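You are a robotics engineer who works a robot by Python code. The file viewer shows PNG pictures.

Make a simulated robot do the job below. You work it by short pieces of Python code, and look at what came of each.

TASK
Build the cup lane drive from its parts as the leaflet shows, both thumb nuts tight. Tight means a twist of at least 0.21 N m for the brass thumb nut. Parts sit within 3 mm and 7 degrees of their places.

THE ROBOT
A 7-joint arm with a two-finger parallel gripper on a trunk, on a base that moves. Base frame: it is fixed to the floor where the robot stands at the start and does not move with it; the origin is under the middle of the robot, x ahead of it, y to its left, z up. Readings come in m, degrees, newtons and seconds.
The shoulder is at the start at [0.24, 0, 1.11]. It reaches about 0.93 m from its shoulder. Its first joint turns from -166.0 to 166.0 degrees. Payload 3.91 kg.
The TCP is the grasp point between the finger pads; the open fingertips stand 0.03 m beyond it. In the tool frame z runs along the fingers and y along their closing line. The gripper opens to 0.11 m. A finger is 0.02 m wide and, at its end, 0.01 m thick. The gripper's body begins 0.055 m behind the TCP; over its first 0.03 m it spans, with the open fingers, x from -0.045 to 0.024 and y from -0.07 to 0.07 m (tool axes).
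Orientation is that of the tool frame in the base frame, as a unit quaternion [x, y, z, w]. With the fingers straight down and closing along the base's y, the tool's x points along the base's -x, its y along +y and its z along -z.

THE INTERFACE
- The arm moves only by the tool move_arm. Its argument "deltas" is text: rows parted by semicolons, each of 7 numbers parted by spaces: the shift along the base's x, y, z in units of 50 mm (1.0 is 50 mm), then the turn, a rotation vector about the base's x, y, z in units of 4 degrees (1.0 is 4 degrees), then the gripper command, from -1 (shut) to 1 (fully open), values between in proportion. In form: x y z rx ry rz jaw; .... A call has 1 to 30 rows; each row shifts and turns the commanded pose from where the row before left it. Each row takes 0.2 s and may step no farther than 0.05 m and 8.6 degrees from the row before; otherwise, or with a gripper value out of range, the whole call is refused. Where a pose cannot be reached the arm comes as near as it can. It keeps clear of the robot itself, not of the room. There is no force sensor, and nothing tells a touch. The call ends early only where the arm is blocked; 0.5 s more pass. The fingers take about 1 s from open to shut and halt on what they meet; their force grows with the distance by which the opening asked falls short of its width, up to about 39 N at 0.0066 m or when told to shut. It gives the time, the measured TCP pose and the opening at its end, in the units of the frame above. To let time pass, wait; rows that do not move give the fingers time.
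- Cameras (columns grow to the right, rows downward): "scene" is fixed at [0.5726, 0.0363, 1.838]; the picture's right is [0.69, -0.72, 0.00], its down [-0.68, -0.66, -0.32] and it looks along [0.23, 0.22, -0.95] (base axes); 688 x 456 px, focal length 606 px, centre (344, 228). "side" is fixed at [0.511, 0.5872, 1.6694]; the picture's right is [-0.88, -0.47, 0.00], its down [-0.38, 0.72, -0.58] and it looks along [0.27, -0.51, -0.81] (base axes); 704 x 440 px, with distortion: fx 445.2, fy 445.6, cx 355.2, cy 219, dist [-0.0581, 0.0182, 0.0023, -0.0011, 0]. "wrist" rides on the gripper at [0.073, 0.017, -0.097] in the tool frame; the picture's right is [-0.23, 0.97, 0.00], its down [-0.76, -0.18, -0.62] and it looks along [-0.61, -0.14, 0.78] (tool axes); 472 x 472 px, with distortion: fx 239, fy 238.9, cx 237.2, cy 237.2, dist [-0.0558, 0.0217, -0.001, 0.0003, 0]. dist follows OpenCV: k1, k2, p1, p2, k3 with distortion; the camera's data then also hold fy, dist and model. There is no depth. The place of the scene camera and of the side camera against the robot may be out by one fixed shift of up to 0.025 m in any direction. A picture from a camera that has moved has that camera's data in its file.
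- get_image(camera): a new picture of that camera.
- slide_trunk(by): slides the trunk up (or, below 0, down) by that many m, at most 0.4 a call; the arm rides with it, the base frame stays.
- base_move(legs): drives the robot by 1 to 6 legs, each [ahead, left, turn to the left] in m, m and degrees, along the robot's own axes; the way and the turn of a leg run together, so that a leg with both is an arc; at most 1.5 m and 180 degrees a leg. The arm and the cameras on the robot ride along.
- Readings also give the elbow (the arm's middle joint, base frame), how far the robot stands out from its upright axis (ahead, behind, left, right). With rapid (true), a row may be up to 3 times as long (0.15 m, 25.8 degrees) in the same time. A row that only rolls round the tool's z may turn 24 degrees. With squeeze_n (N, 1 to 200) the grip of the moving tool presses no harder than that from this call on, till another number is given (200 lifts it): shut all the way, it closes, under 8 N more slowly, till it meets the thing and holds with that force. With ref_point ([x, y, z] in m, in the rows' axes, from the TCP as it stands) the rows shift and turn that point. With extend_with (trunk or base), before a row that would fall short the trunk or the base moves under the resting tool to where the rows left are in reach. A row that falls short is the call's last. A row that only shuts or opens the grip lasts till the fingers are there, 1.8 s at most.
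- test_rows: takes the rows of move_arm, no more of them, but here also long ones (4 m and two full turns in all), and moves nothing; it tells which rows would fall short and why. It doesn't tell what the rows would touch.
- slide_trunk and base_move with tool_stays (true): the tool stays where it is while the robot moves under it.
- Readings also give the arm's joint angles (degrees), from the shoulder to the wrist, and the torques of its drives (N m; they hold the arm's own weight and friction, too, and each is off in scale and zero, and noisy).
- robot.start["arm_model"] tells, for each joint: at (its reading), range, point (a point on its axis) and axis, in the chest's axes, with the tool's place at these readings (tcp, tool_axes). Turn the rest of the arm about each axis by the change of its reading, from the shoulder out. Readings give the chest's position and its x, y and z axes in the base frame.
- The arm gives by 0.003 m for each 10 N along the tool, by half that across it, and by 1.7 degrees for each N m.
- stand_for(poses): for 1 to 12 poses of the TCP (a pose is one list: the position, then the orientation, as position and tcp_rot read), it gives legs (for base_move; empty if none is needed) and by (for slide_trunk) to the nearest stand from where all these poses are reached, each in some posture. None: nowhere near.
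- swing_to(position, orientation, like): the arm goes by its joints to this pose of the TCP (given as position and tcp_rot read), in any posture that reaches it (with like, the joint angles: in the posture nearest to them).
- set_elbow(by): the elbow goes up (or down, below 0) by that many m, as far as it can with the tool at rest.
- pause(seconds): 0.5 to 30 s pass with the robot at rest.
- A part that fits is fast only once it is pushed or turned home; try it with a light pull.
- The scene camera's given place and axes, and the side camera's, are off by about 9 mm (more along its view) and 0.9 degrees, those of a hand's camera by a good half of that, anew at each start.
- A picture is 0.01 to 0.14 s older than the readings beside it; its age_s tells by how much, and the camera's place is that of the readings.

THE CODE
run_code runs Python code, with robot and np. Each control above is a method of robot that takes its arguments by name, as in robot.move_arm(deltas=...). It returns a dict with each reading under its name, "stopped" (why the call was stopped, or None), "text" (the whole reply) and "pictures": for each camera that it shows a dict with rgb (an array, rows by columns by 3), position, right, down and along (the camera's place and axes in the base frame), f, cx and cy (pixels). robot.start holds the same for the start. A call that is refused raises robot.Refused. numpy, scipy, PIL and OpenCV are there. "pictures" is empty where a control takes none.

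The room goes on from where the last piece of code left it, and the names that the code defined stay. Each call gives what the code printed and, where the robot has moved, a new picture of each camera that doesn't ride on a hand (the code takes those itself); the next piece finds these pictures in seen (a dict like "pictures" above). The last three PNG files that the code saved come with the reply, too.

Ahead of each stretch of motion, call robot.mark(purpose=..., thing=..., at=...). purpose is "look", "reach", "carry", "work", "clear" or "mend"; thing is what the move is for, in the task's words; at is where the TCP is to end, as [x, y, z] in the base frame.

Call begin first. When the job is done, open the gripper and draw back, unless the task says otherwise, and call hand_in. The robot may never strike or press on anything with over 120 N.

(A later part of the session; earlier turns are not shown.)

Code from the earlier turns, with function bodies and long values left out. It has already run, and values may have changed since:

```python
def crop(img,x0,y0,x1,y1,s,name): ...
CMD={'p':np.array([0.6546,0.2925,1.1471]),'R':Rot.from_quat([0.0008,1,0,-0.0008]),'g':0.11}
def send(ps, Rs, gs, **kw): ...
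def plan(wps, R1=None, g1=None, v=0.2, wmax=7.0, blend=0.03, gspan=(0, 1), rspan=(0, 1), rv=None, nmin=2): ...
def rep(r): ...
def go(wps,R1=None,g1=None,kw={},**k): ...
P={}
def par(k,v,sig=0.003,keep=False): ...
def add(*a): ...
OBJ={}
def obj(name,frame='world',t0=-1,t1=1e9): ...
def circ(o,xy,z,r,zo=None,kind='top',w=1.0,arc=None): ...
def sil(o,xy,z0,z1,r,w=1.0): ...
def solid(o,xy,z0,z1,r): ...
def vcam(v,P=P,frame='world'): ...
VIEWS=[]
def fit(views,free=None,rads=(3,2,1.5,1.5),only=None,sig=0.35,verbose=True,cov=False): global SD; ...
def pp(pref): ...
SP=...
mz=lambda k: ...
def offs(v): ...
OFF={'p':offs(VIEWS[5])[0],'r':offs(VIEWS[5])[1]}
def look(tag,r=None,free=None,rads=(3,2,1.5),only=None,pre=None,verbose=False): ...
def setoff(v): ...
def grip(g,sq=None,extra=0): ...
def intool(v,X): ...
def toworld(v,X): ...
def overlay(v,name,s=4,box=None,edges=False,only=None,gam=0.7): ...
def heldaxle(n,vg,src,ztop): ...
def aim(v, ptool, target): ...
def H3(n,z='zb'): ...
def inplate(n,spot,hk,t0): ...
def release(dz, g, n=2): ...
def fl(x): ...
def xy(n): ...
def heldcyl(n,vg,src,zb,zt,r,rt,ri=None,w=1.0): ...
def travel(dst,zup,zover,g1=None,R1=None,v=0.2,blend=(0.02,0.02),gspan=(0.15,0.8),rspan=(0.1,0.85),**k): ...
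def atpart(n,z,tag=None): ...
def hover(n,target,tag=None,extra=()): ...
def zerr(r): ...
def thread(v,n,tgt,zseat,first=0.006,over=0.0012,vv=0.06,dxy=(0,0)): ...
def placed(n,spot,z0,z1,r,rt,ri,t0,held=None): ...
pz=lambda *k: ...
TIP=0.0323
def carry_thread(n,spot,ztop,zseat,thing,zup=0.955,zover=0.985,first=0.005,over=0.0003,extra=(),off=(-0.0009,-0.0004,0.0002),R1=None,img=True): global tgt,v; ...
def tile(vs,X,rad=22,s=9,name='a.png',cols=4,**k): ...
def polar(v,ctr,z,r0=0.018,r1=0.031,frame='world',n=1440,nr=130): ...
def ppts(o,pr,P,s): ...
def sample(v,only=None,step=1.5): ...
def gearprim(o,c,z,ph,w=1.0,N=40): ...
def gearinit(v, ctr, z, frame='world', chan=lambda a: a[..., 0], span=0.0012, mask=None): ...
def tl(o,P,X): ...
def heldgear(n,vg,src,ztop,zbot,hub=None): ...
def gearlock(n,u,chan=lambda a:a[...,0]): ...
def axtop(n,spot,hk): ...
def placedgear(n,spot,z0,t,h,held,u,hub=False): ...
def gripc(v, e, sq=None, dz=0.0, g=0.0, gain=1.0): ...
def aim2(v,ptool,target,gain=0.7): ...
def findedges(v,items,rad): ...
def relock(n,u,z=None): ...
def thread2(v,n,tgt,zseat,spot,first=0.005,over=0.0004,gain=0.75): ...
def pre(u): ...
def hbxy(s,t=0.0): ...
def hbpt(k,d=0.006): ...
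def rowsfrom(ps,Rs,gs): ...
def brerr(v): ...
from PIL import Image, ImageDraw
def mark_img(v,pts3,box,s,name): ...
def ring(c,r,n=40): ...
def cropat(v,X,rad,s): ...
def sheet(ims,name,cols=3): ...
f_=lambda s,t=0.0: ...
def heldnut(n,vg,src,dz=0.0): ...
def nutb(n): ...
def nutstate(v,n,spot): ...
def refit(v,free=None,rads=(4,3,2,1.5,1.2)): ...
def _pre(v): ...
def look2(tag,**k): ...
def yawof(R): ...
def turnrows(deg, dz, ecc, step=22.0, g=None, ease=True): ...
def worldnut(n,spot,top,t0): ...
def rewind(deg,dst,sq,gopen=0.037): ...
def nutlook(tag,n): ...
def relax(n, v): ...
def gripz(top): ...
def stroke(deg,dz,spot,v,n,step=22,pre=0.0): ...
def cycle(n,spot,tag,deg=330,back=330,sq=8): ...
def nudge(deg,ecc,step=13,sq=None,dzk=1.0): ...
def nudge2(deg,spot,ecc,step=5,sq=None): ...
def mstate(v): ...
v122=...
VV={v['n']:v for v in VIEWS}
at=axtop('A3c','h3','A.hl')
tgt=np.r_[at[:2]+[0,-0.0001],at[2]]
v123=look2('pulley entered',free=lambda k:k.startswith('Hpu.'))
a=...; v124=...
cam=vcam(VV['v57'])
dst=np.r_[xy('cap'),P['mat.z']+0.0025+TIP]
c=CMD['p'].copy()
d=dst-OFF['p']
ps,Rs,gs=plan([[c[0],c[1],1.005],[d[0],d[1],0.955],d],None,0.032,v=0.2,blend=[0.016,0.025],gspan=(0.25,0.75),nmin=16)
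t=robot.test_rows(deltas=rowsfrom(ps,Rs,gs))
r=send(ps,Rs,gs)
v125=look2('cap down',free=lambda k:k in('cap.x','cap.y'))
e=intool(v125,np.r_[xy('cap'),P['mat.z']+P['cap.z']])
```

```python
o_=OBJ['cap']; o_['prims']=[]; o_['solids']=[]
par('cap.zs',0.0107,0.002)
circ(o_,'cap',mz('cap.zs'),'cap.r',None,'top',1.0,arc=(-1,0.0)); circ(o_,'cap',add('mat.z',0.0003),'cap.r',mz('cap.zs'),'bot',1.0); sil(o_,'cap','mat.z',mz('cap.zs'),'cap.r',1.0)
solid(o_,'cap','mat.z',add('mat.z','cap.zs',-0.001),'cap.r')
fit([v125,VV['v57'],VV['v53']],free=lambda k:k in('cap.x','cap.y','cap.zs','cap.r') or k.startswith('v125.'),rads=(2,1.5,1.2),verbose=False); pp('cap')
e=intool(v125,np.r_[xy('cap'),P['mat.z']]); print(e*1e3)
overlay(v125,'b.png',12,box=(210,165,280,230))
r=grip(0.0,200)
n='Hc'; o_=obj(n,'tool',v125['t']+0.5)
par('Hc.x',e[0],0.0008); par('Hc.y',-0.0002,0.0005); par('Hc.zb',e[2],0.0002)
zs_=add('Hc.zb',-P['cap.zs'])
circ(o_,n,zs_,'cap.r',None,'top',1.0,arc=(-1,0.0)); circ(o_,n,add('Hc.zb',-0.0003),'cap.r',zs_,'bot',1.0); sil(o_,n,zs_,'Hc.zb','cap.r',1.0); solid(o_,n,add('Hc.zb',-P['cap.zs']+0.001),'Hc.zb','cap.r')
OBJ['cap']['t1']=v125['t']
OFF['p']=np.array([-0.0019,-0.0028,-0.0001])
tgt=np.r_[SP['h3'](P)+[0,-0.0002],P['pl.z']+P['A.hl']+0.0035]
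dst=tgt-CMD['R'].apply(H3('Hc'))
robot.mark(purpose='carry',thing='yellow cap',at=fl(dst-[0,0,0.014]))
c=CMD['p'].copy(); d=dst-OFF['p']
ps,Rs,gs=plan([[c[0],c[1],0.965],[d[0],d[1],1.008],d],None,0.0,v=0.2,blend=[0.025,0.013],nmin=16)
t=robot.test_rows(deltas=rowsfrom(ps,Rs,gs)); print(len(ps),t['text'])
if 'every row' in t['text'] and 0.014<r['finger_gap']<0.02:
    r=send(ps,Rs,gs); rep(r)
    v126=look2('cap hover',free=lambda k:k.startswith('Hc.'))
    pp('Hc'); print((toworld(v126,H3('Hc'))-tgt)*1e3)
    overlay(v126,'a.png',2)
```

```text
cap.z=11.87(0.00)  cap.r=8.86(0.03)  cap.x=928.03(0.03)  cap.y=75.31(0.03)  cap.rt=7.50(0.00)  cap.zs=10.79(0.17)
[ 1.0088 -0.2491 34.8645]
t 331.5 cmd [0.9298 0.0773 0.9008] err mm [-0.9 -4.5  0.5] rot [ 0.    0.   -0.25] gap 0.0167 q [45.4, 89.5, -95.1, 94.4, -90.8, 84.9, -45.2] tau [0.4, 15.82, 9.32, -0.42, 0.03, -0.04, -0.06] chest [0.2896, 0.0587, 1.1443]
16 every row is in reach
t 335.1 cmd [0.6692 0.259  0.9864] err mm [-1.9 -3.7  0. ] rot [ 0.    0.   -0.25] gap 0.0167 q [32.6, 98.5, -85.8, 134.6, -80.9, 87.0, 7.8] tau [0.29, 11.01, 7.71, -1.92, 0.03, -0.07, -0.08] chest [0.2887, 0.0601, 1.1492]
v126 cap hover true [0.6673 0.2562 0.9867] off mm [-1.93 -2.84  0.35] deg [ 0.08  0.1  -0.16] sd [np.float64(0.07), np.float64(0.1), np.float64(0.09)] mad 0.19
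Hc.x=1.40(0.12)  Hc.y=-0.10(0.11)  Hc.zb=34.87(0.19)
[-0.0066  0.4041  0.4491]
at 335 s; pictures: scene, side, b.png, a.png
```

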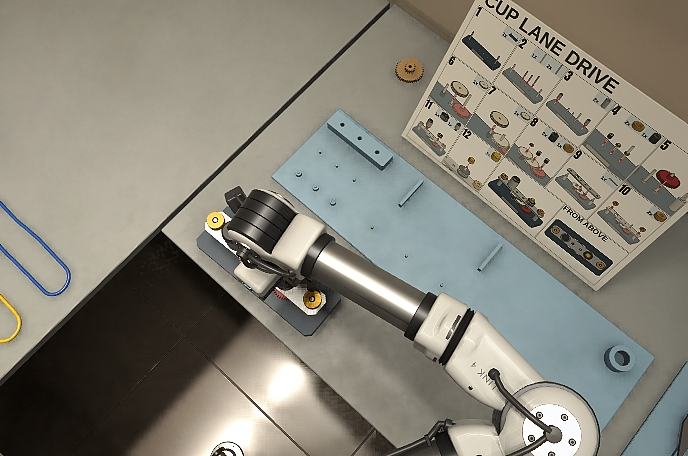

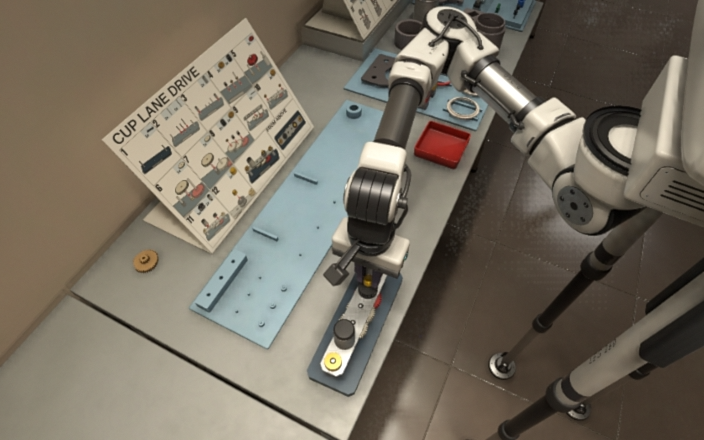

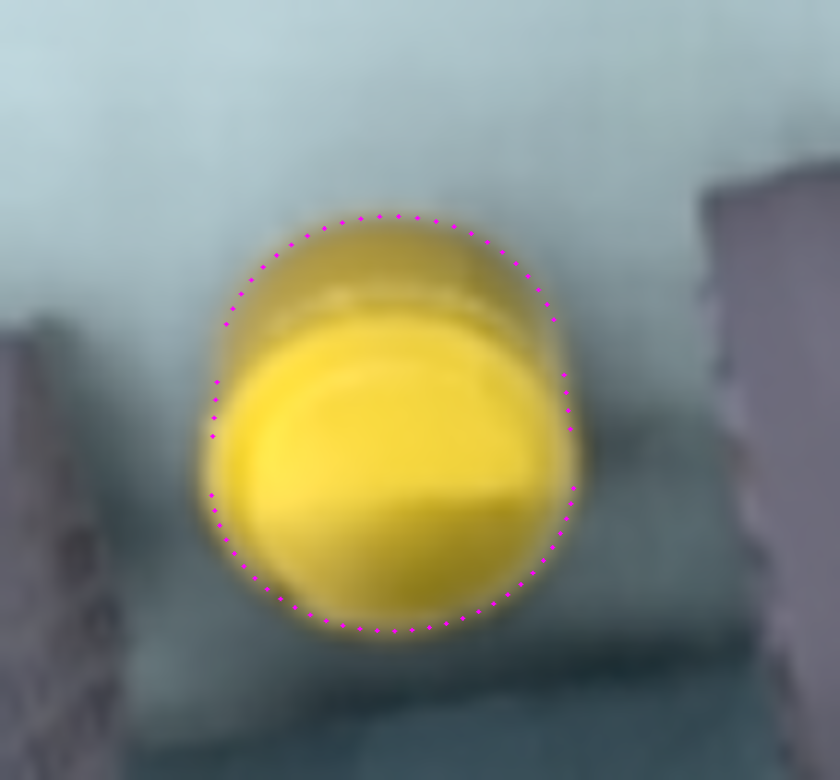

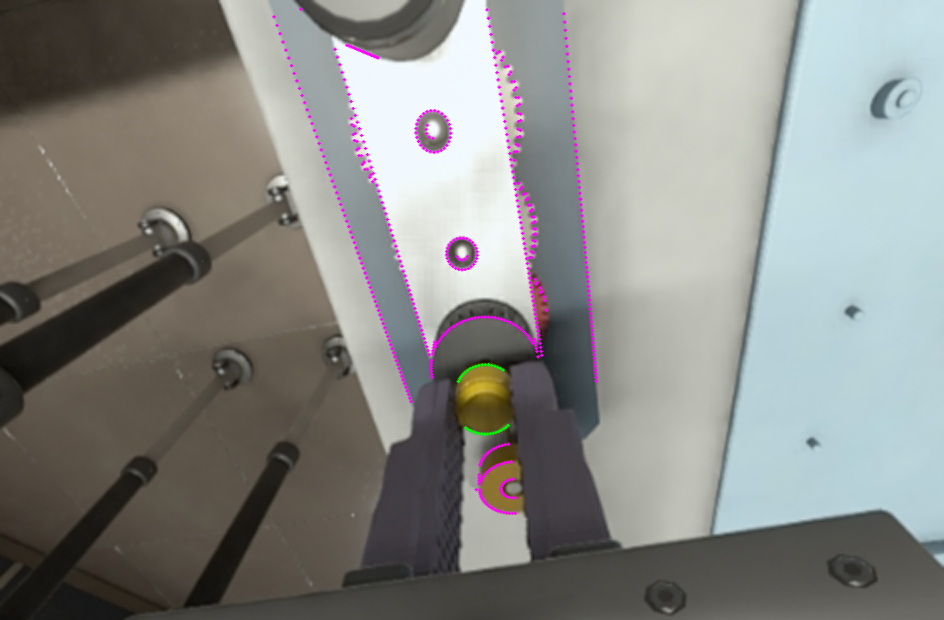

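```python
fit([v126],free=lambda k:k.startswith(('Ppu.','v126.')),rads=(2,1.5,1.2),verbose=False)
print('pulley - h3',(xy('Ppu')-SP['h3'](P))*1e3)
setoff(v126)
def cstate(v):
    b=toworld(v,H3('Hc')); o=offs(v)
    print('   cap bottom above plate %.2f  xy err'%((b[2]-P['pl.z'])*1e3),np.round((b[:2]-SP['h3'](P))*1e3,2),'give z %.2f'%(o[0][2]*1e3)); pp('Hc'); return b,o[0]
tgt=np.r_[SP['h3'](P)+(xy('Ppu')-SP['h3'](P))*0.7,P['pl.z']+P['A.hl']]
a=aim2(v126,H3('Hc'),tgt,0.7)
robot.mark(purpose='work',thing='yellow cap',at=fl(a-[0,0,0.011]))
r=go([a+[0,0,0.0015],a-[0,0,0.0045]],v=0.02,blend=0.001)
v127=look2('cap entered',free=lambda k:k.startswith('Hc.')); b,o_=cstate(v127)
overlay(v127,'a.png',5,box=(180,130,310,270))
```

```text
pulley - h3 [-0.0808 -0.3018]
t 336.1 cmd [0.6692 0.2587 0.9779] err mm [-2.2 -2.   0.8] rot [ 0.08  0.08 -0.25] gap 0.0167 q [32.5, 98.0, -87.1, 134.7, -82.2, 86.4, 8.0] tau [0.21, 10.77, 7.45, -1.3, -0.07, -0.1, -0.03] chest [0.2887, 0.0601, 1.1492]
v127 cap entered true [0.6674 0.2563 0.9783] off mm [-1.82 -2.43  0.39] deg [ 0.19  0.12 -0.17] sd [np.float64(0.06), np.float64(0.08), np.float64(0.09)] mad 0.19
   cap bottom above plate 65.40  xy err [0.04 0.33] give z 0.39
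Hc.x=1.31(0.12)  Hc.y=-0.11(0.11)  Hc.zb=34.92(0.19)
at 336 s; pictures: scene, side, a.png
```

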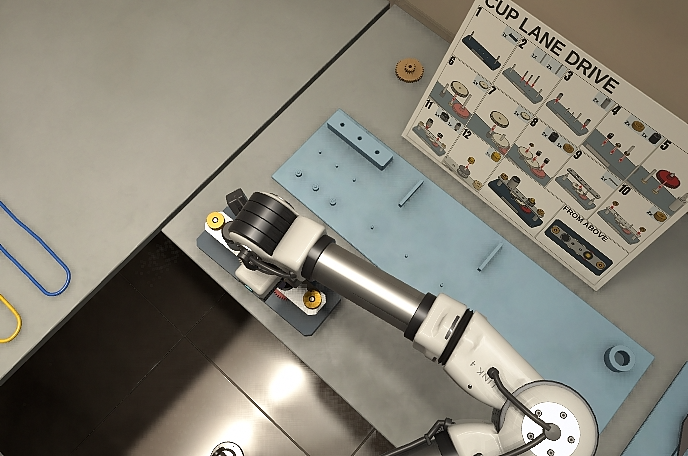

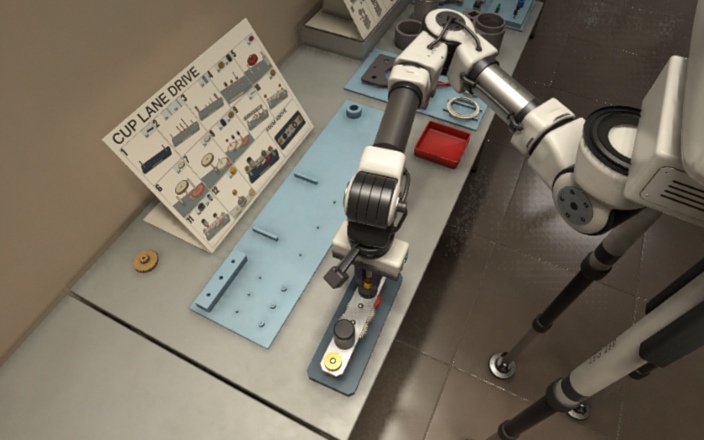

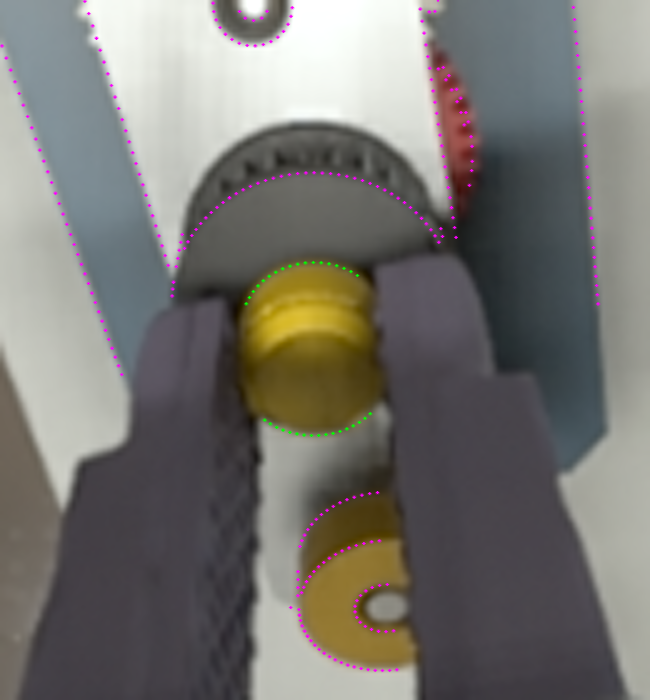

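```python
p=CMD['p'].copy()
r=send([p+np.r_[0,-0.0002,-0.0068*f] for f in (0.2,0.5,0.8,1.0)],[CMD['R']]*4,[0.0]*4); rep(r)
OFF['p']=np.array([-0.0018,-0.0026,r['position'][2]-CMD['p'][2]])
v128=look2('cap push1',free=lambda k:k.startswith('Hc.')); b,o_=cstate(v128)
overlay(v128,'a.png',5,box=(180,130,310,270))
```

```text
t 337.0 cmd [0.6692 0.2585 0.9711] err mm [-1.2 -3.1  2.4] rot [ 0.16  0.01 -0.25] gap 0.0167 q [32.6, 97.8, -87.8, 134.7, -83.0, 86.0, 7.9] tau [0.28, 9.79, 4.76, -1.02, -0.1, -0.12, -0.01] chest [0.2883, 0.0599, 1.1494]
v128 cap push1 true [0.6681 0.2557 0.9742] off mm [-1.12 -2.84  3.09] deg [ 0.21  0.03 -0.15] sd [np.float64(0.06), np.float64(0.08), np.float64(0.08)] mad 0.2
   cap bottom above plate 61.40  xy err [ 0.75 -0.43] give z 3.09
Hc.x=1.15(0.12)  Hc.y=-0.17(0.11)  Hc.zb=34.82(0.19)
at 337 s; pictures: scene, side, a.png
```

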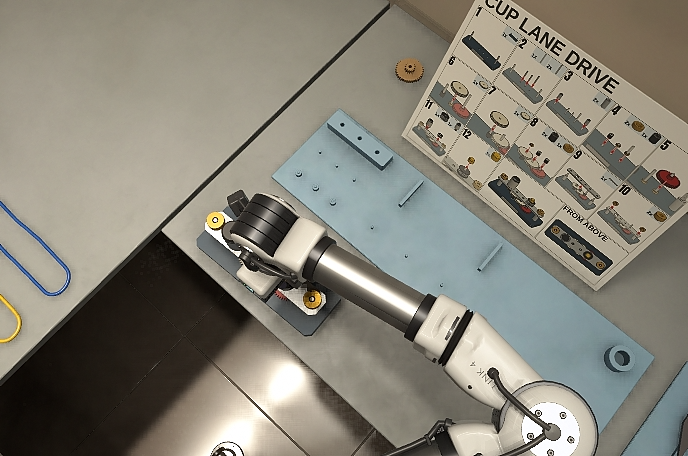

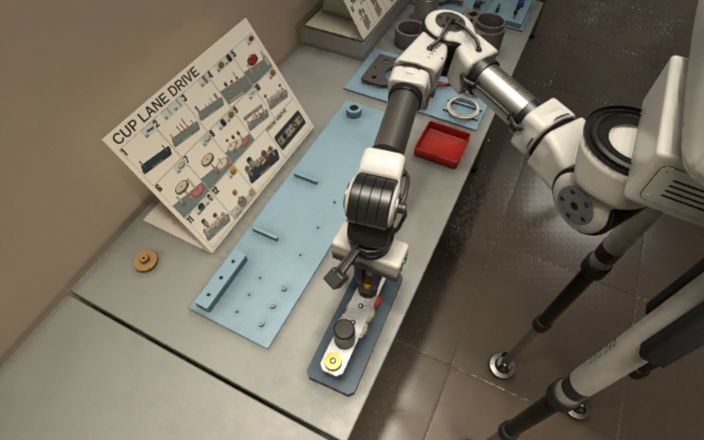

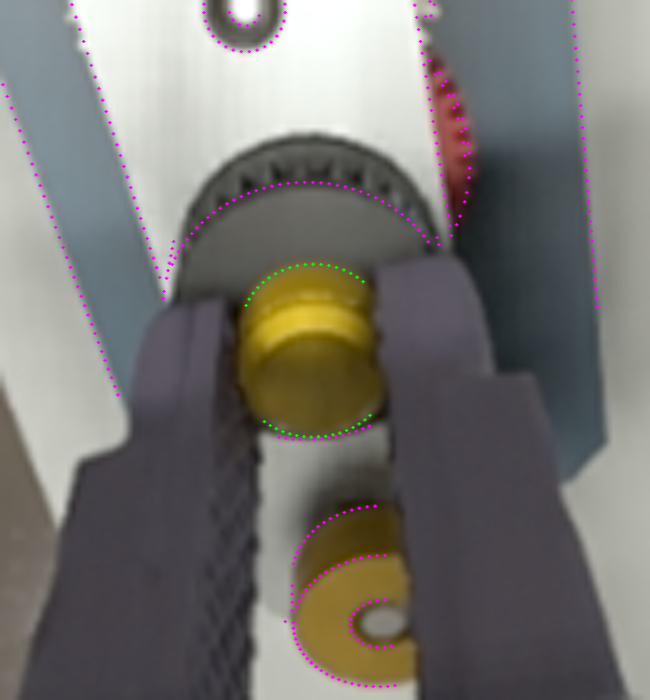

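```python
p=CMD['p'].copy()
r=send([p+np.r_[-0.0004,0.0001,-0.005*f] for f in (0.35,0.7,1.0)],[CMD['R']]*3,[0.0]*3); rep(r)
OFF['p']=np.array([-0.0012,-0.0028,r['position'][2]-CMD['p'][2]])
par('Hc.zb',P['Hc.zb'],0.001)
v129=look2('cap push2',free=lambda k:k.startswith('Hc.')); b,o_=cstate(v129)
overlay(v129,'a.png',5,box=(180,130,310,270))
```

```text
t 337.8 cmd [0.6688 0.2586 0.9661] err mm [-1.1 -3.   7.5] rot [ 0.25 -0.23 -0.33] gap 0.0167 q [32.6, 97.8, -87.8, 134.9, -83.3, 85.9, 8.1] tau [0.08, 8.29, 0.11, 0.25, 0.33, -0.07, -0.08] chest [0.288, 0.0593, 1.1493]
v129 cap push2 true [0.6677 0.2559 0.9742] off mm [-1.05 -2.75  8.12] deg [ 0.33 -0.25 -0.23] sd [np.float64(0.06), np.float64(0.08), np.float64(0.08)] mad 0.21
   cap bottom above plate 62.76  xy err [0.63 0.4 ] give z 8.12
Hc.x=1.72(0.29)  Hc.y=-0.08(0.12)  Hc.zb=33.50(0.55)
at 338 s; pictures: scene, side, a.png
```

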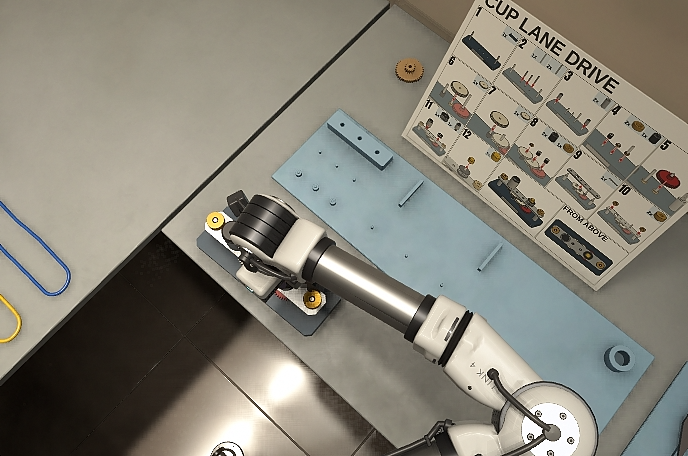

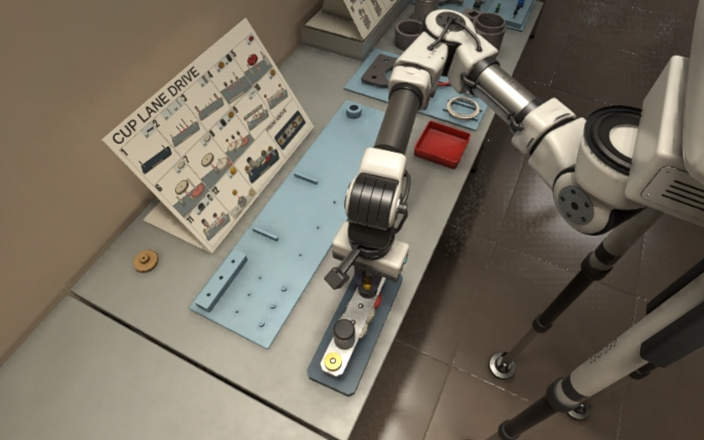

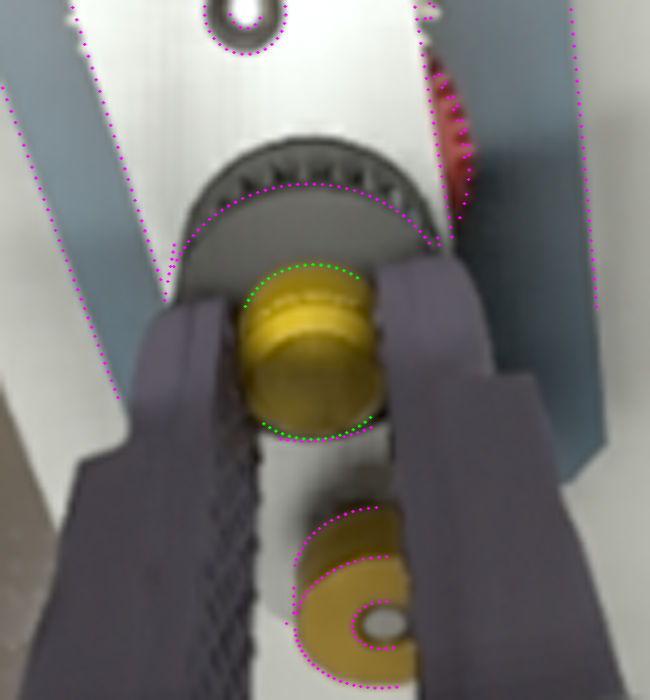

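```python
VV={v['n']:v for v in VIEWS}
ims=[]
for n in ['v125','v121','v100','v76','v58','v57','v40','v41','v39','v13','v14','v4']:
    im=Image.fromarray(VV[n]['rgb'].astype(np.uint8)).crop((0,0,472,320)); ImageDraw.Draw(im).text((5,5),n,fill='red'); ims.append(im)
sheet(ims,'a.png')
crop(VV['v125']['rgb'],400,180,472,270,11,'b.png')
```

```text
at 338 s; pictures: a.png, b.png
```

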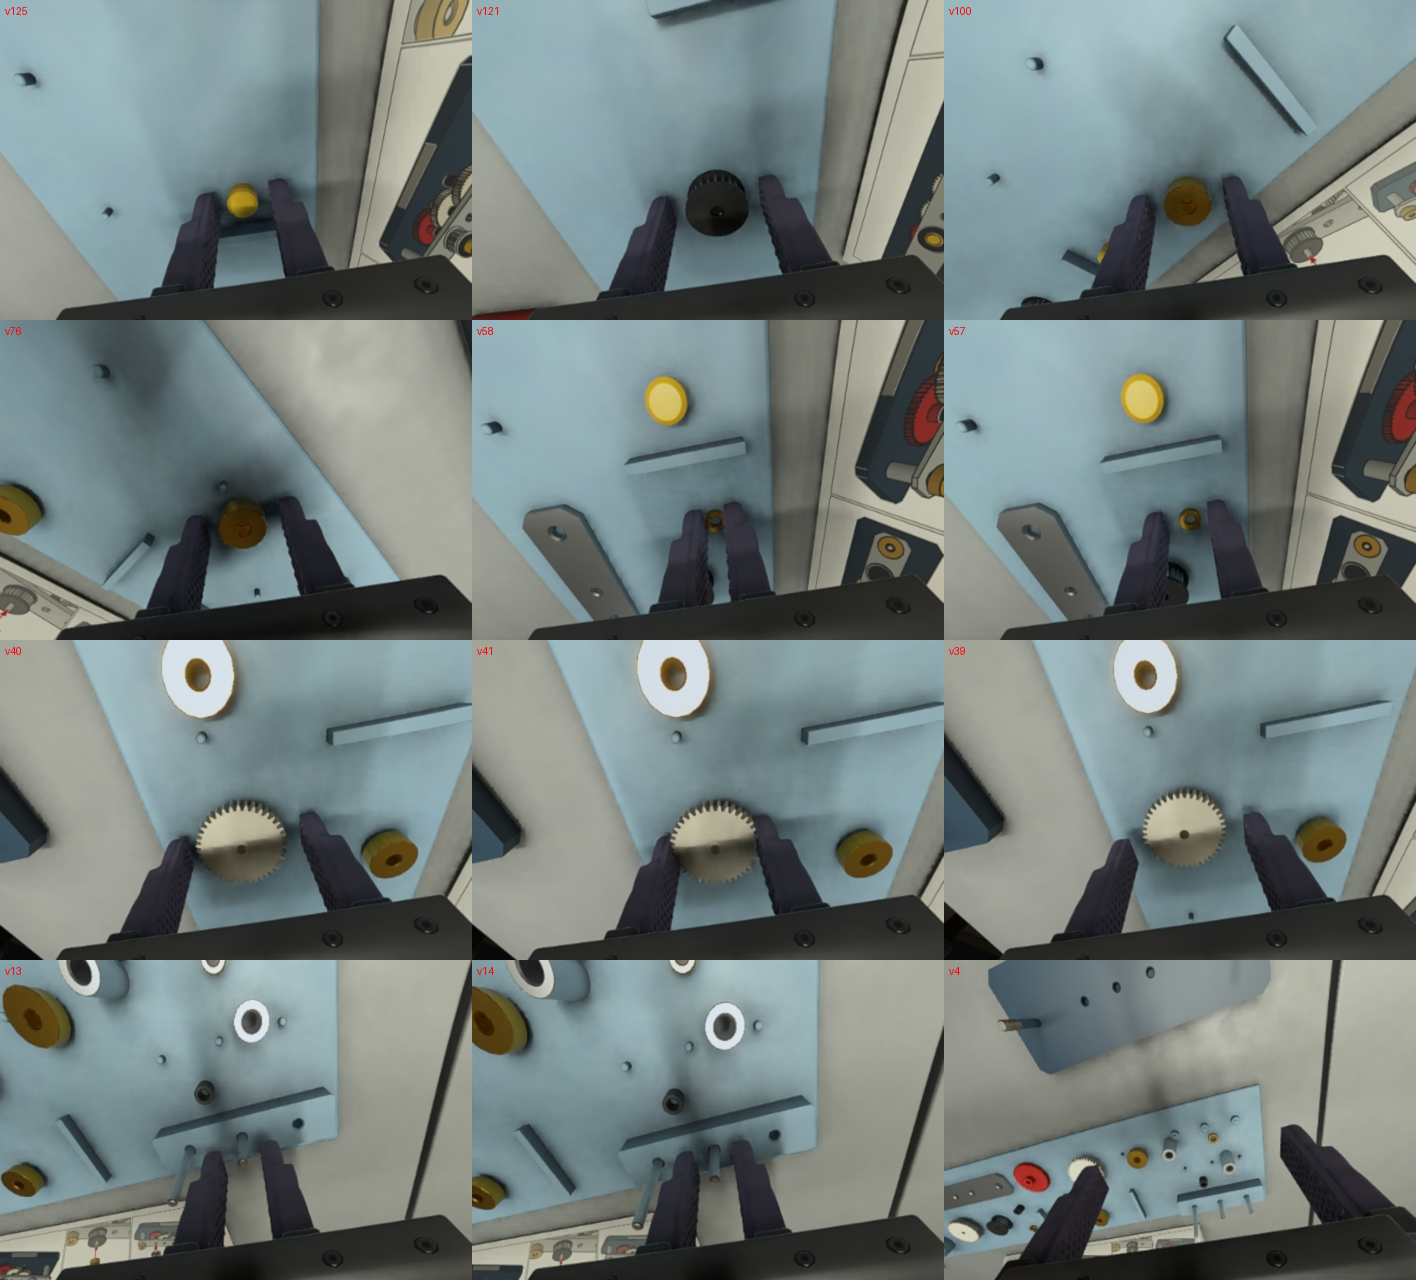

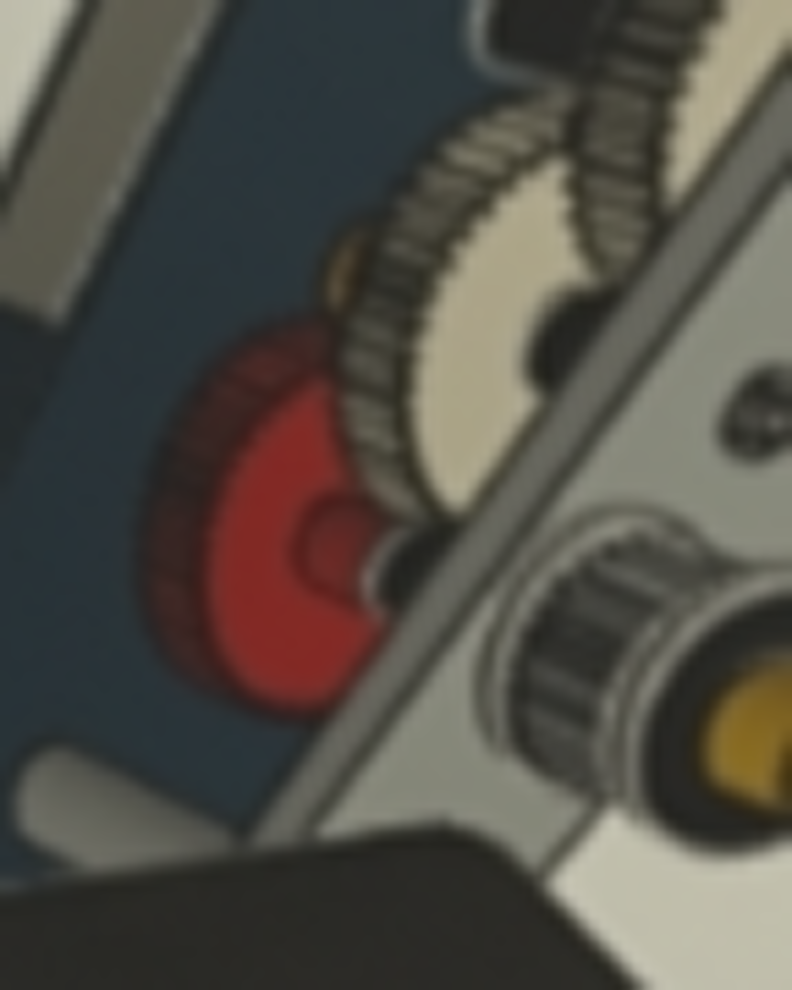

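```python
robot.mark(purpose='clear',thing='yellow cap',at=[0.69,0.12,1.10])
r=release(0.0072,0.040); rep(r)
OBJ['Hc']['t1']=v129['t']
o_=obj('Pc','world',v129['t']+0.5); c_=SP['h3'](P); par('Pc.x',c_[0],0.0005); par('Pc.y',c_[1]-0.0002,0.0005); par('Pc.z',0.0614,0.001)
zt_=pz('Pc.z','cap.zs'); circ(o_,'Pc',zt_,'cap.r',None,'top',1.0,arc=(-1,0.0)); circ(o_,'Pc',pz('Pc.z',0.0003),'cap.r',zt_,'bot',1.0); sil(o_,'Pc',pz('Pc.z'),zt_,'cap.r',1.0); solid(o_,'Pc',pz('Pc.z'),pz('Pc.z',0.0098),'cap.r')
OFF['p']=np.array([-0.0013,-0.0028,0.0003])
v130=look2('cap released',free=lambda k:k.startswith(('Pc.','Ppu.'))); pp('Pc'); pp('Ppu')
overlay(v130,'a.png',2)
```

```text
t 338.9 cmd [0.6688 0.2586 0.9733] err mm [-1.5 -3.6  0.8] rot [-0.08  0.08 -0.33] gap 0.0398 q [32.5, 97.8, -87.9, 134.8, -82.8, 86.1, 8.1] tau [0.1, 10.97, 7.58, -1.65, 0.12, 0.04, -0.1] chest [0.2909, 0.0597, 1.1498]
v130 cap released true [0.6673 0.2552 0.9733] off mm [-1.45 -3.4  -0.01] deg [ 0.01  0.14 -0.24] sd [np.float64(0.06), np.float64(0.07), np.float64(0.08)] mad 0.21
Pc.x=667.24(0.07)  Pc.y=257.92(0.23)  Pc.z=62.32(0.43)
Ppu.x=667.38(0.09)  Ppu.y=257.16(0.12)
at 339 s; pictures: scene, side, a.png
```

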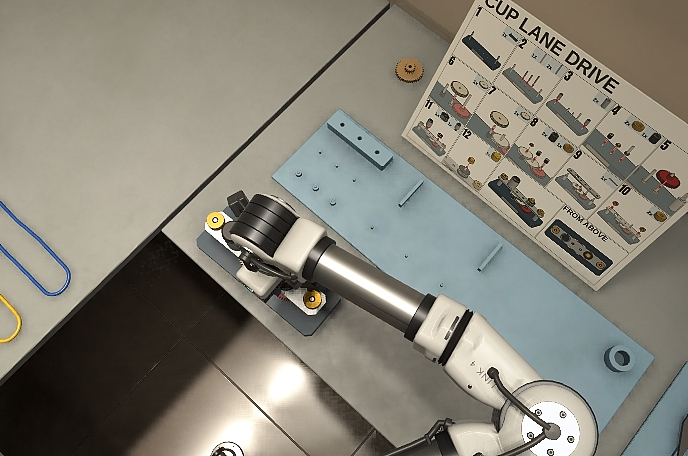

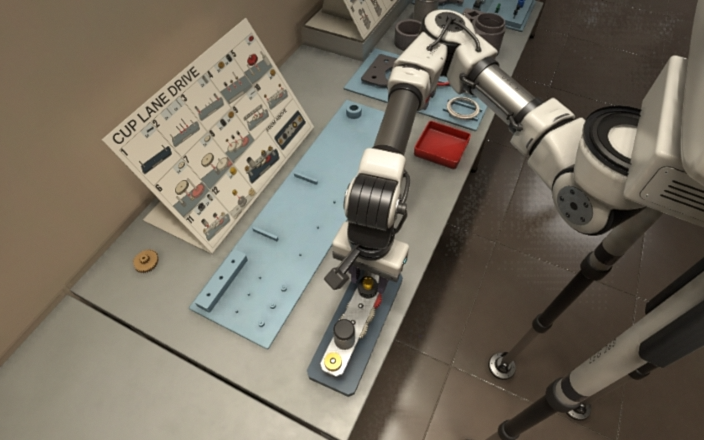

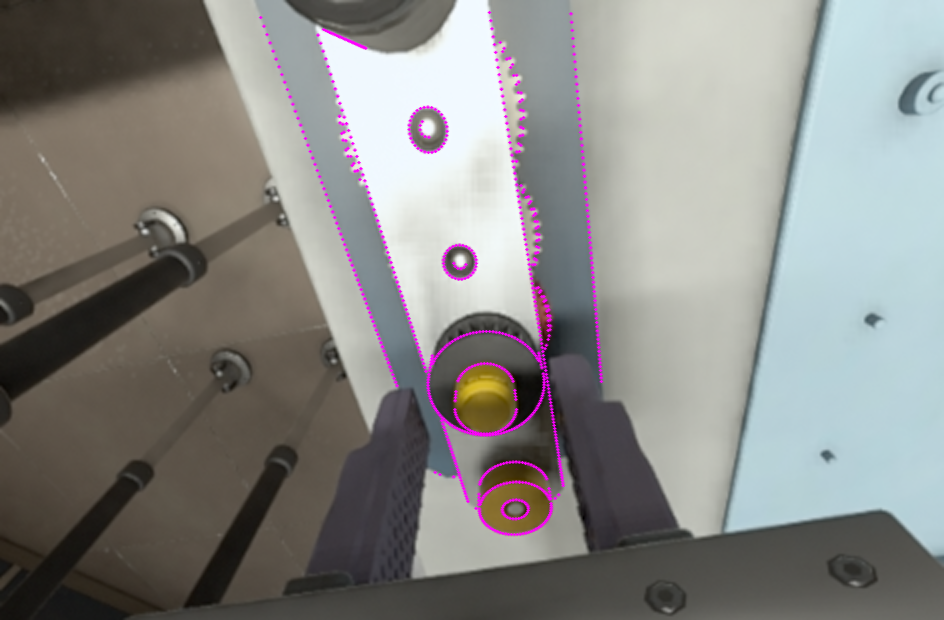

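```python
c=CMD['p'].copy()
ps,Rs,gs=plan([[c[0],c[1],1.05],[0.72,0.09,1.12]],None,0.11,v=0.18,blend=[0.035],gspan=(0.25,0.9))
t=robot.test_rows(deltas=rowsfrom(ps,Rs,gs)); print(len(ps),t['text'])
if 'every row' in t['text']:
    r=send(ps,Rs,gs); rep(r)
    sc=robot.get_image(camera='scene')['pictures']['scene']['rgb']; sd=robot.get_image(camera='side')['pictures']['side']['rgb']
    crop(sc,180,190,360,350,6,'a.png'); crop(sd,290,240,430,405,6,'b.png')
    a=Image.fromarray(VV['v0']['rgb'].astype(np.uint8)); b=Image.fromarray(sc); c_=Image.fromarray(VV['v1']['rgb'].astype(np.uint8)); d_=Image.fromarray(sd)
    S=Image.new('RGB',(1408,900)); S.paste(a,(0,0)); S.paste(b,(704,0)); S.paste(c_,(0,458)); S.paste(d_,(704,458)); S.save('c.png')
```

```text
10 every row is in reach
t 341.3 cmd [0.72 0.09 1.12] err mm [-2.1 -3.  -0.3] rot [-0.08 -0.08 -0.25] gap 0.1093 q [63.3, 105.3, -64.3, 127.9, -61.8, 99.8, -23.7] tau [0.91, 10.52, 7.38, -3.3, -0.05, 0.05, -0.04] chest [0.2886, 0.0592, 1.1388]
at 341 s; pictures: scene, side, a.png, b.png, c.png
```

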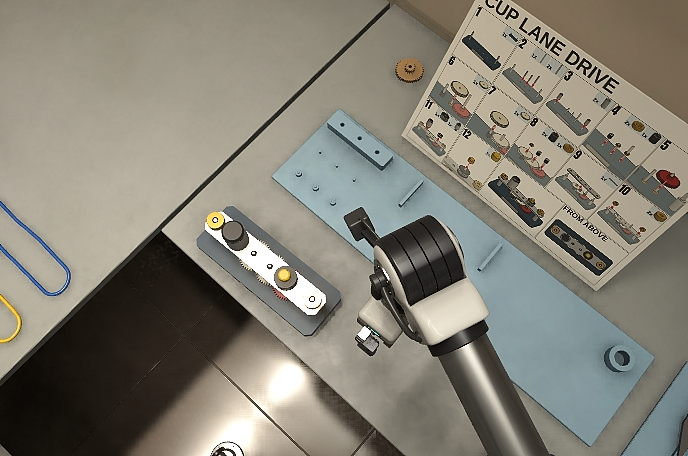

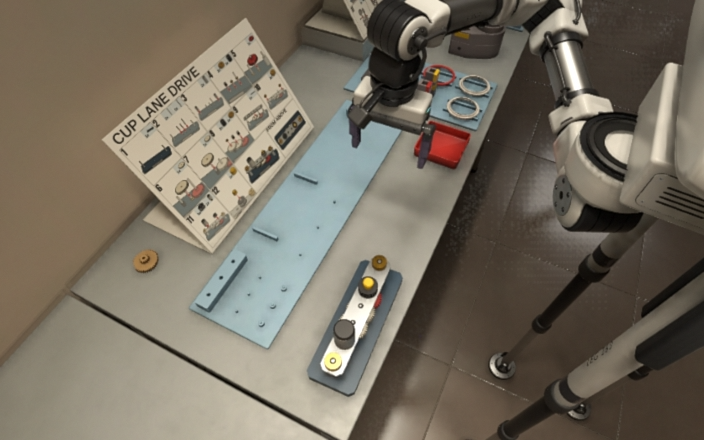

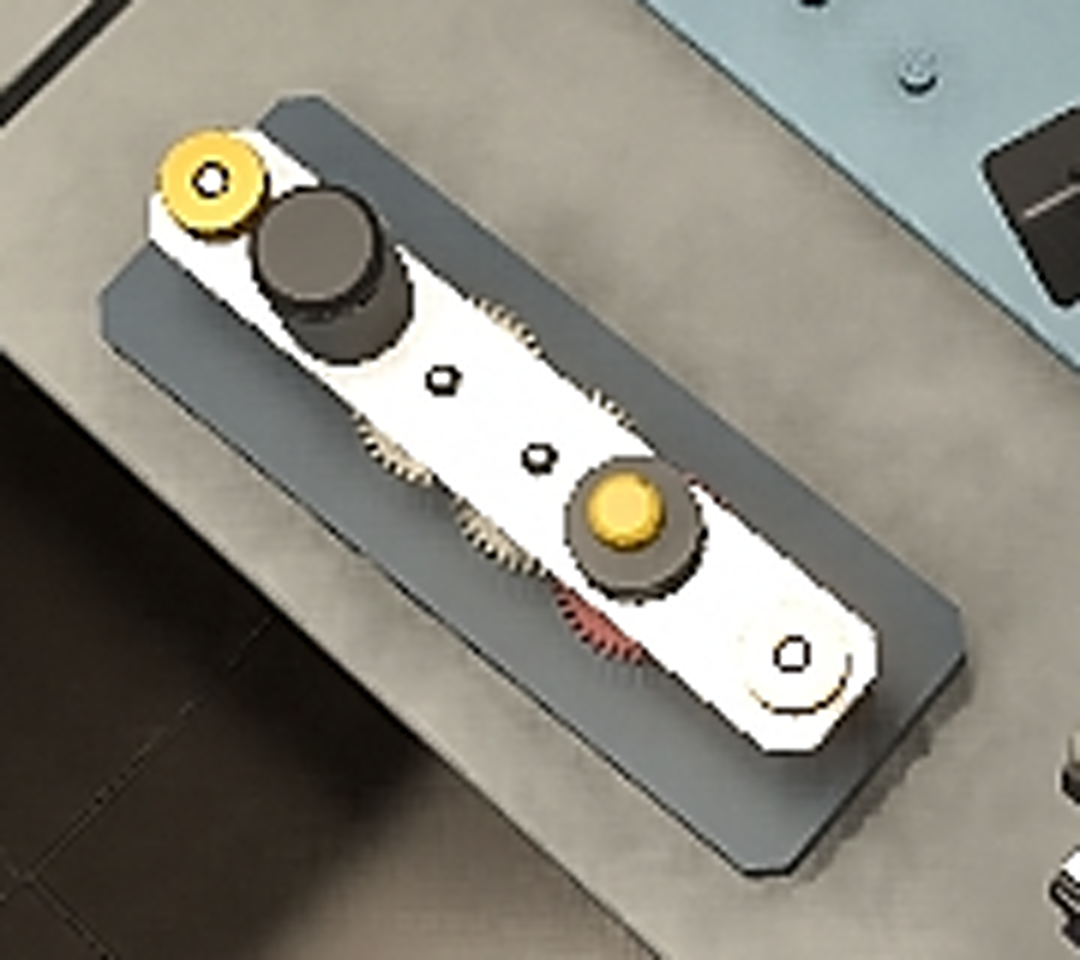

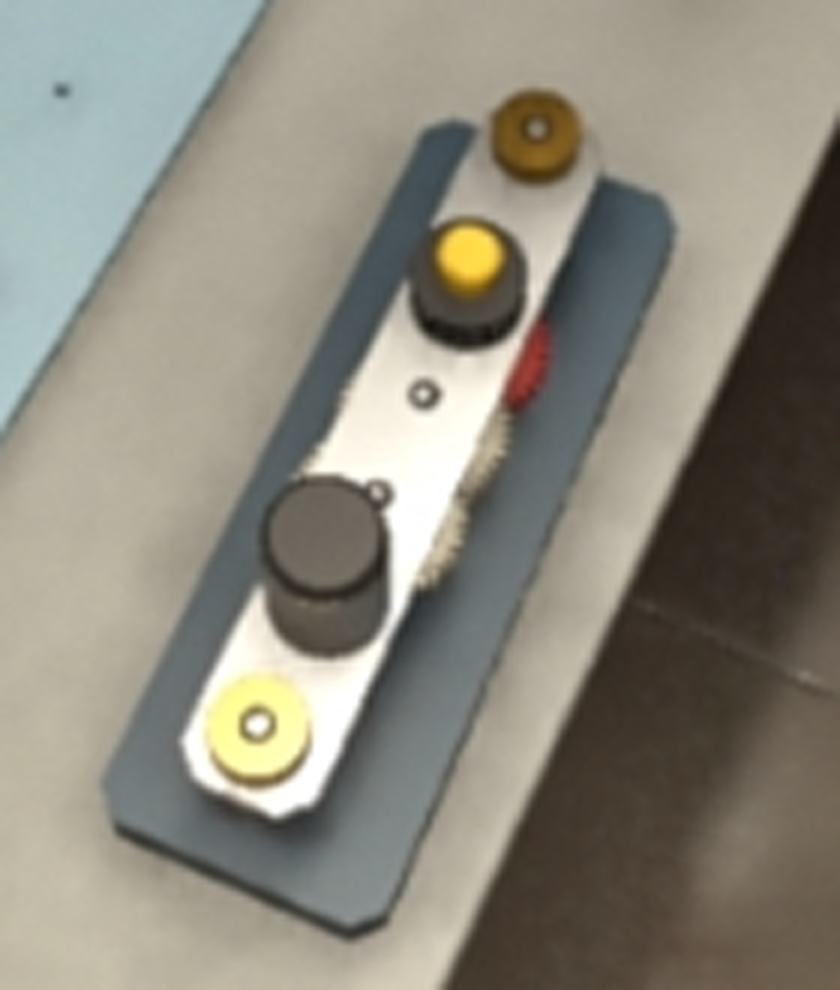

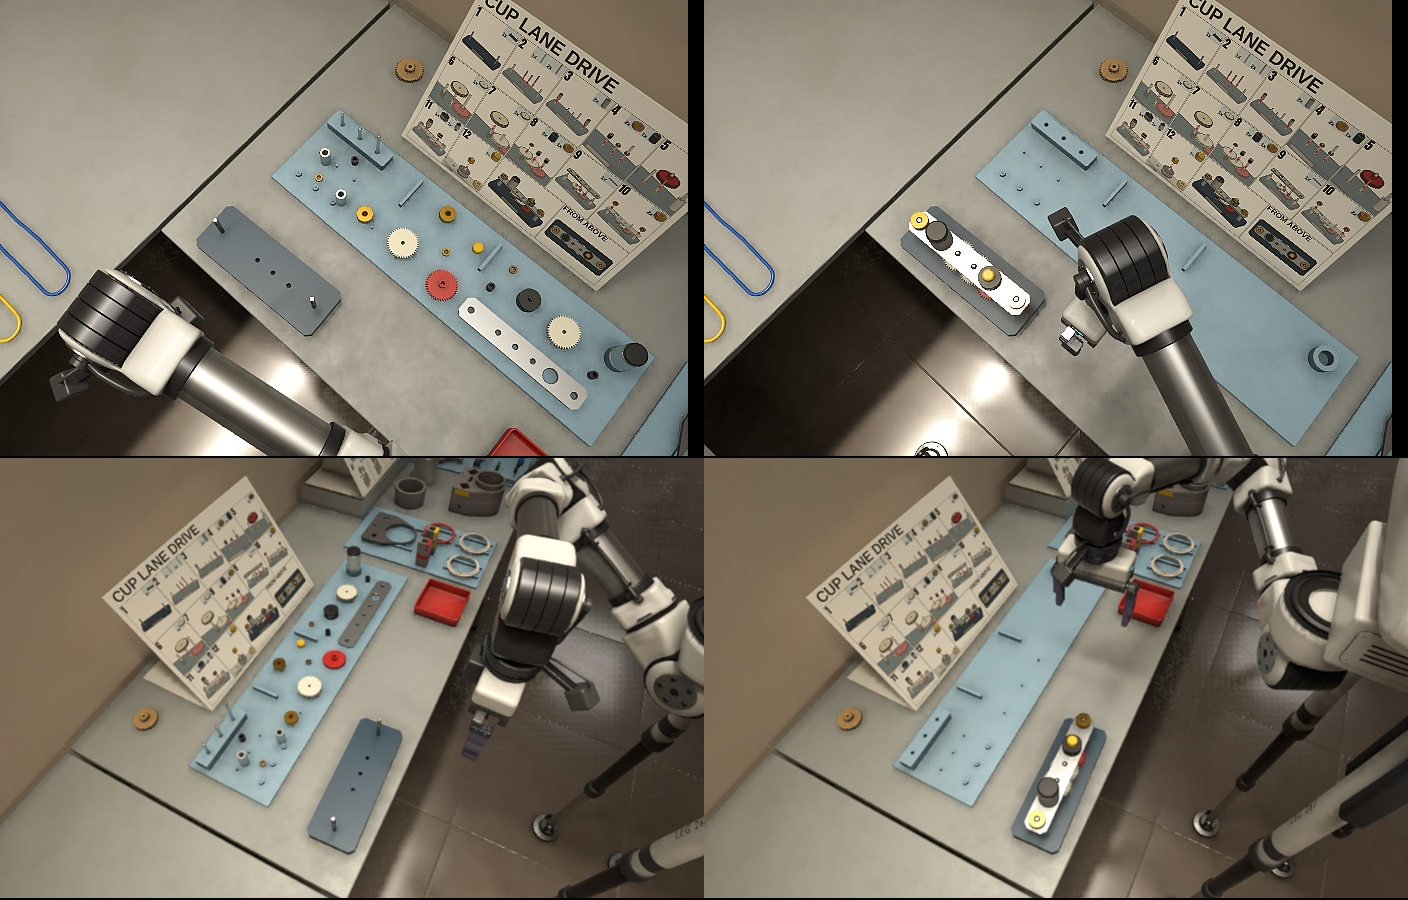

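Request:
hand_in()

```text
Handed in.
```

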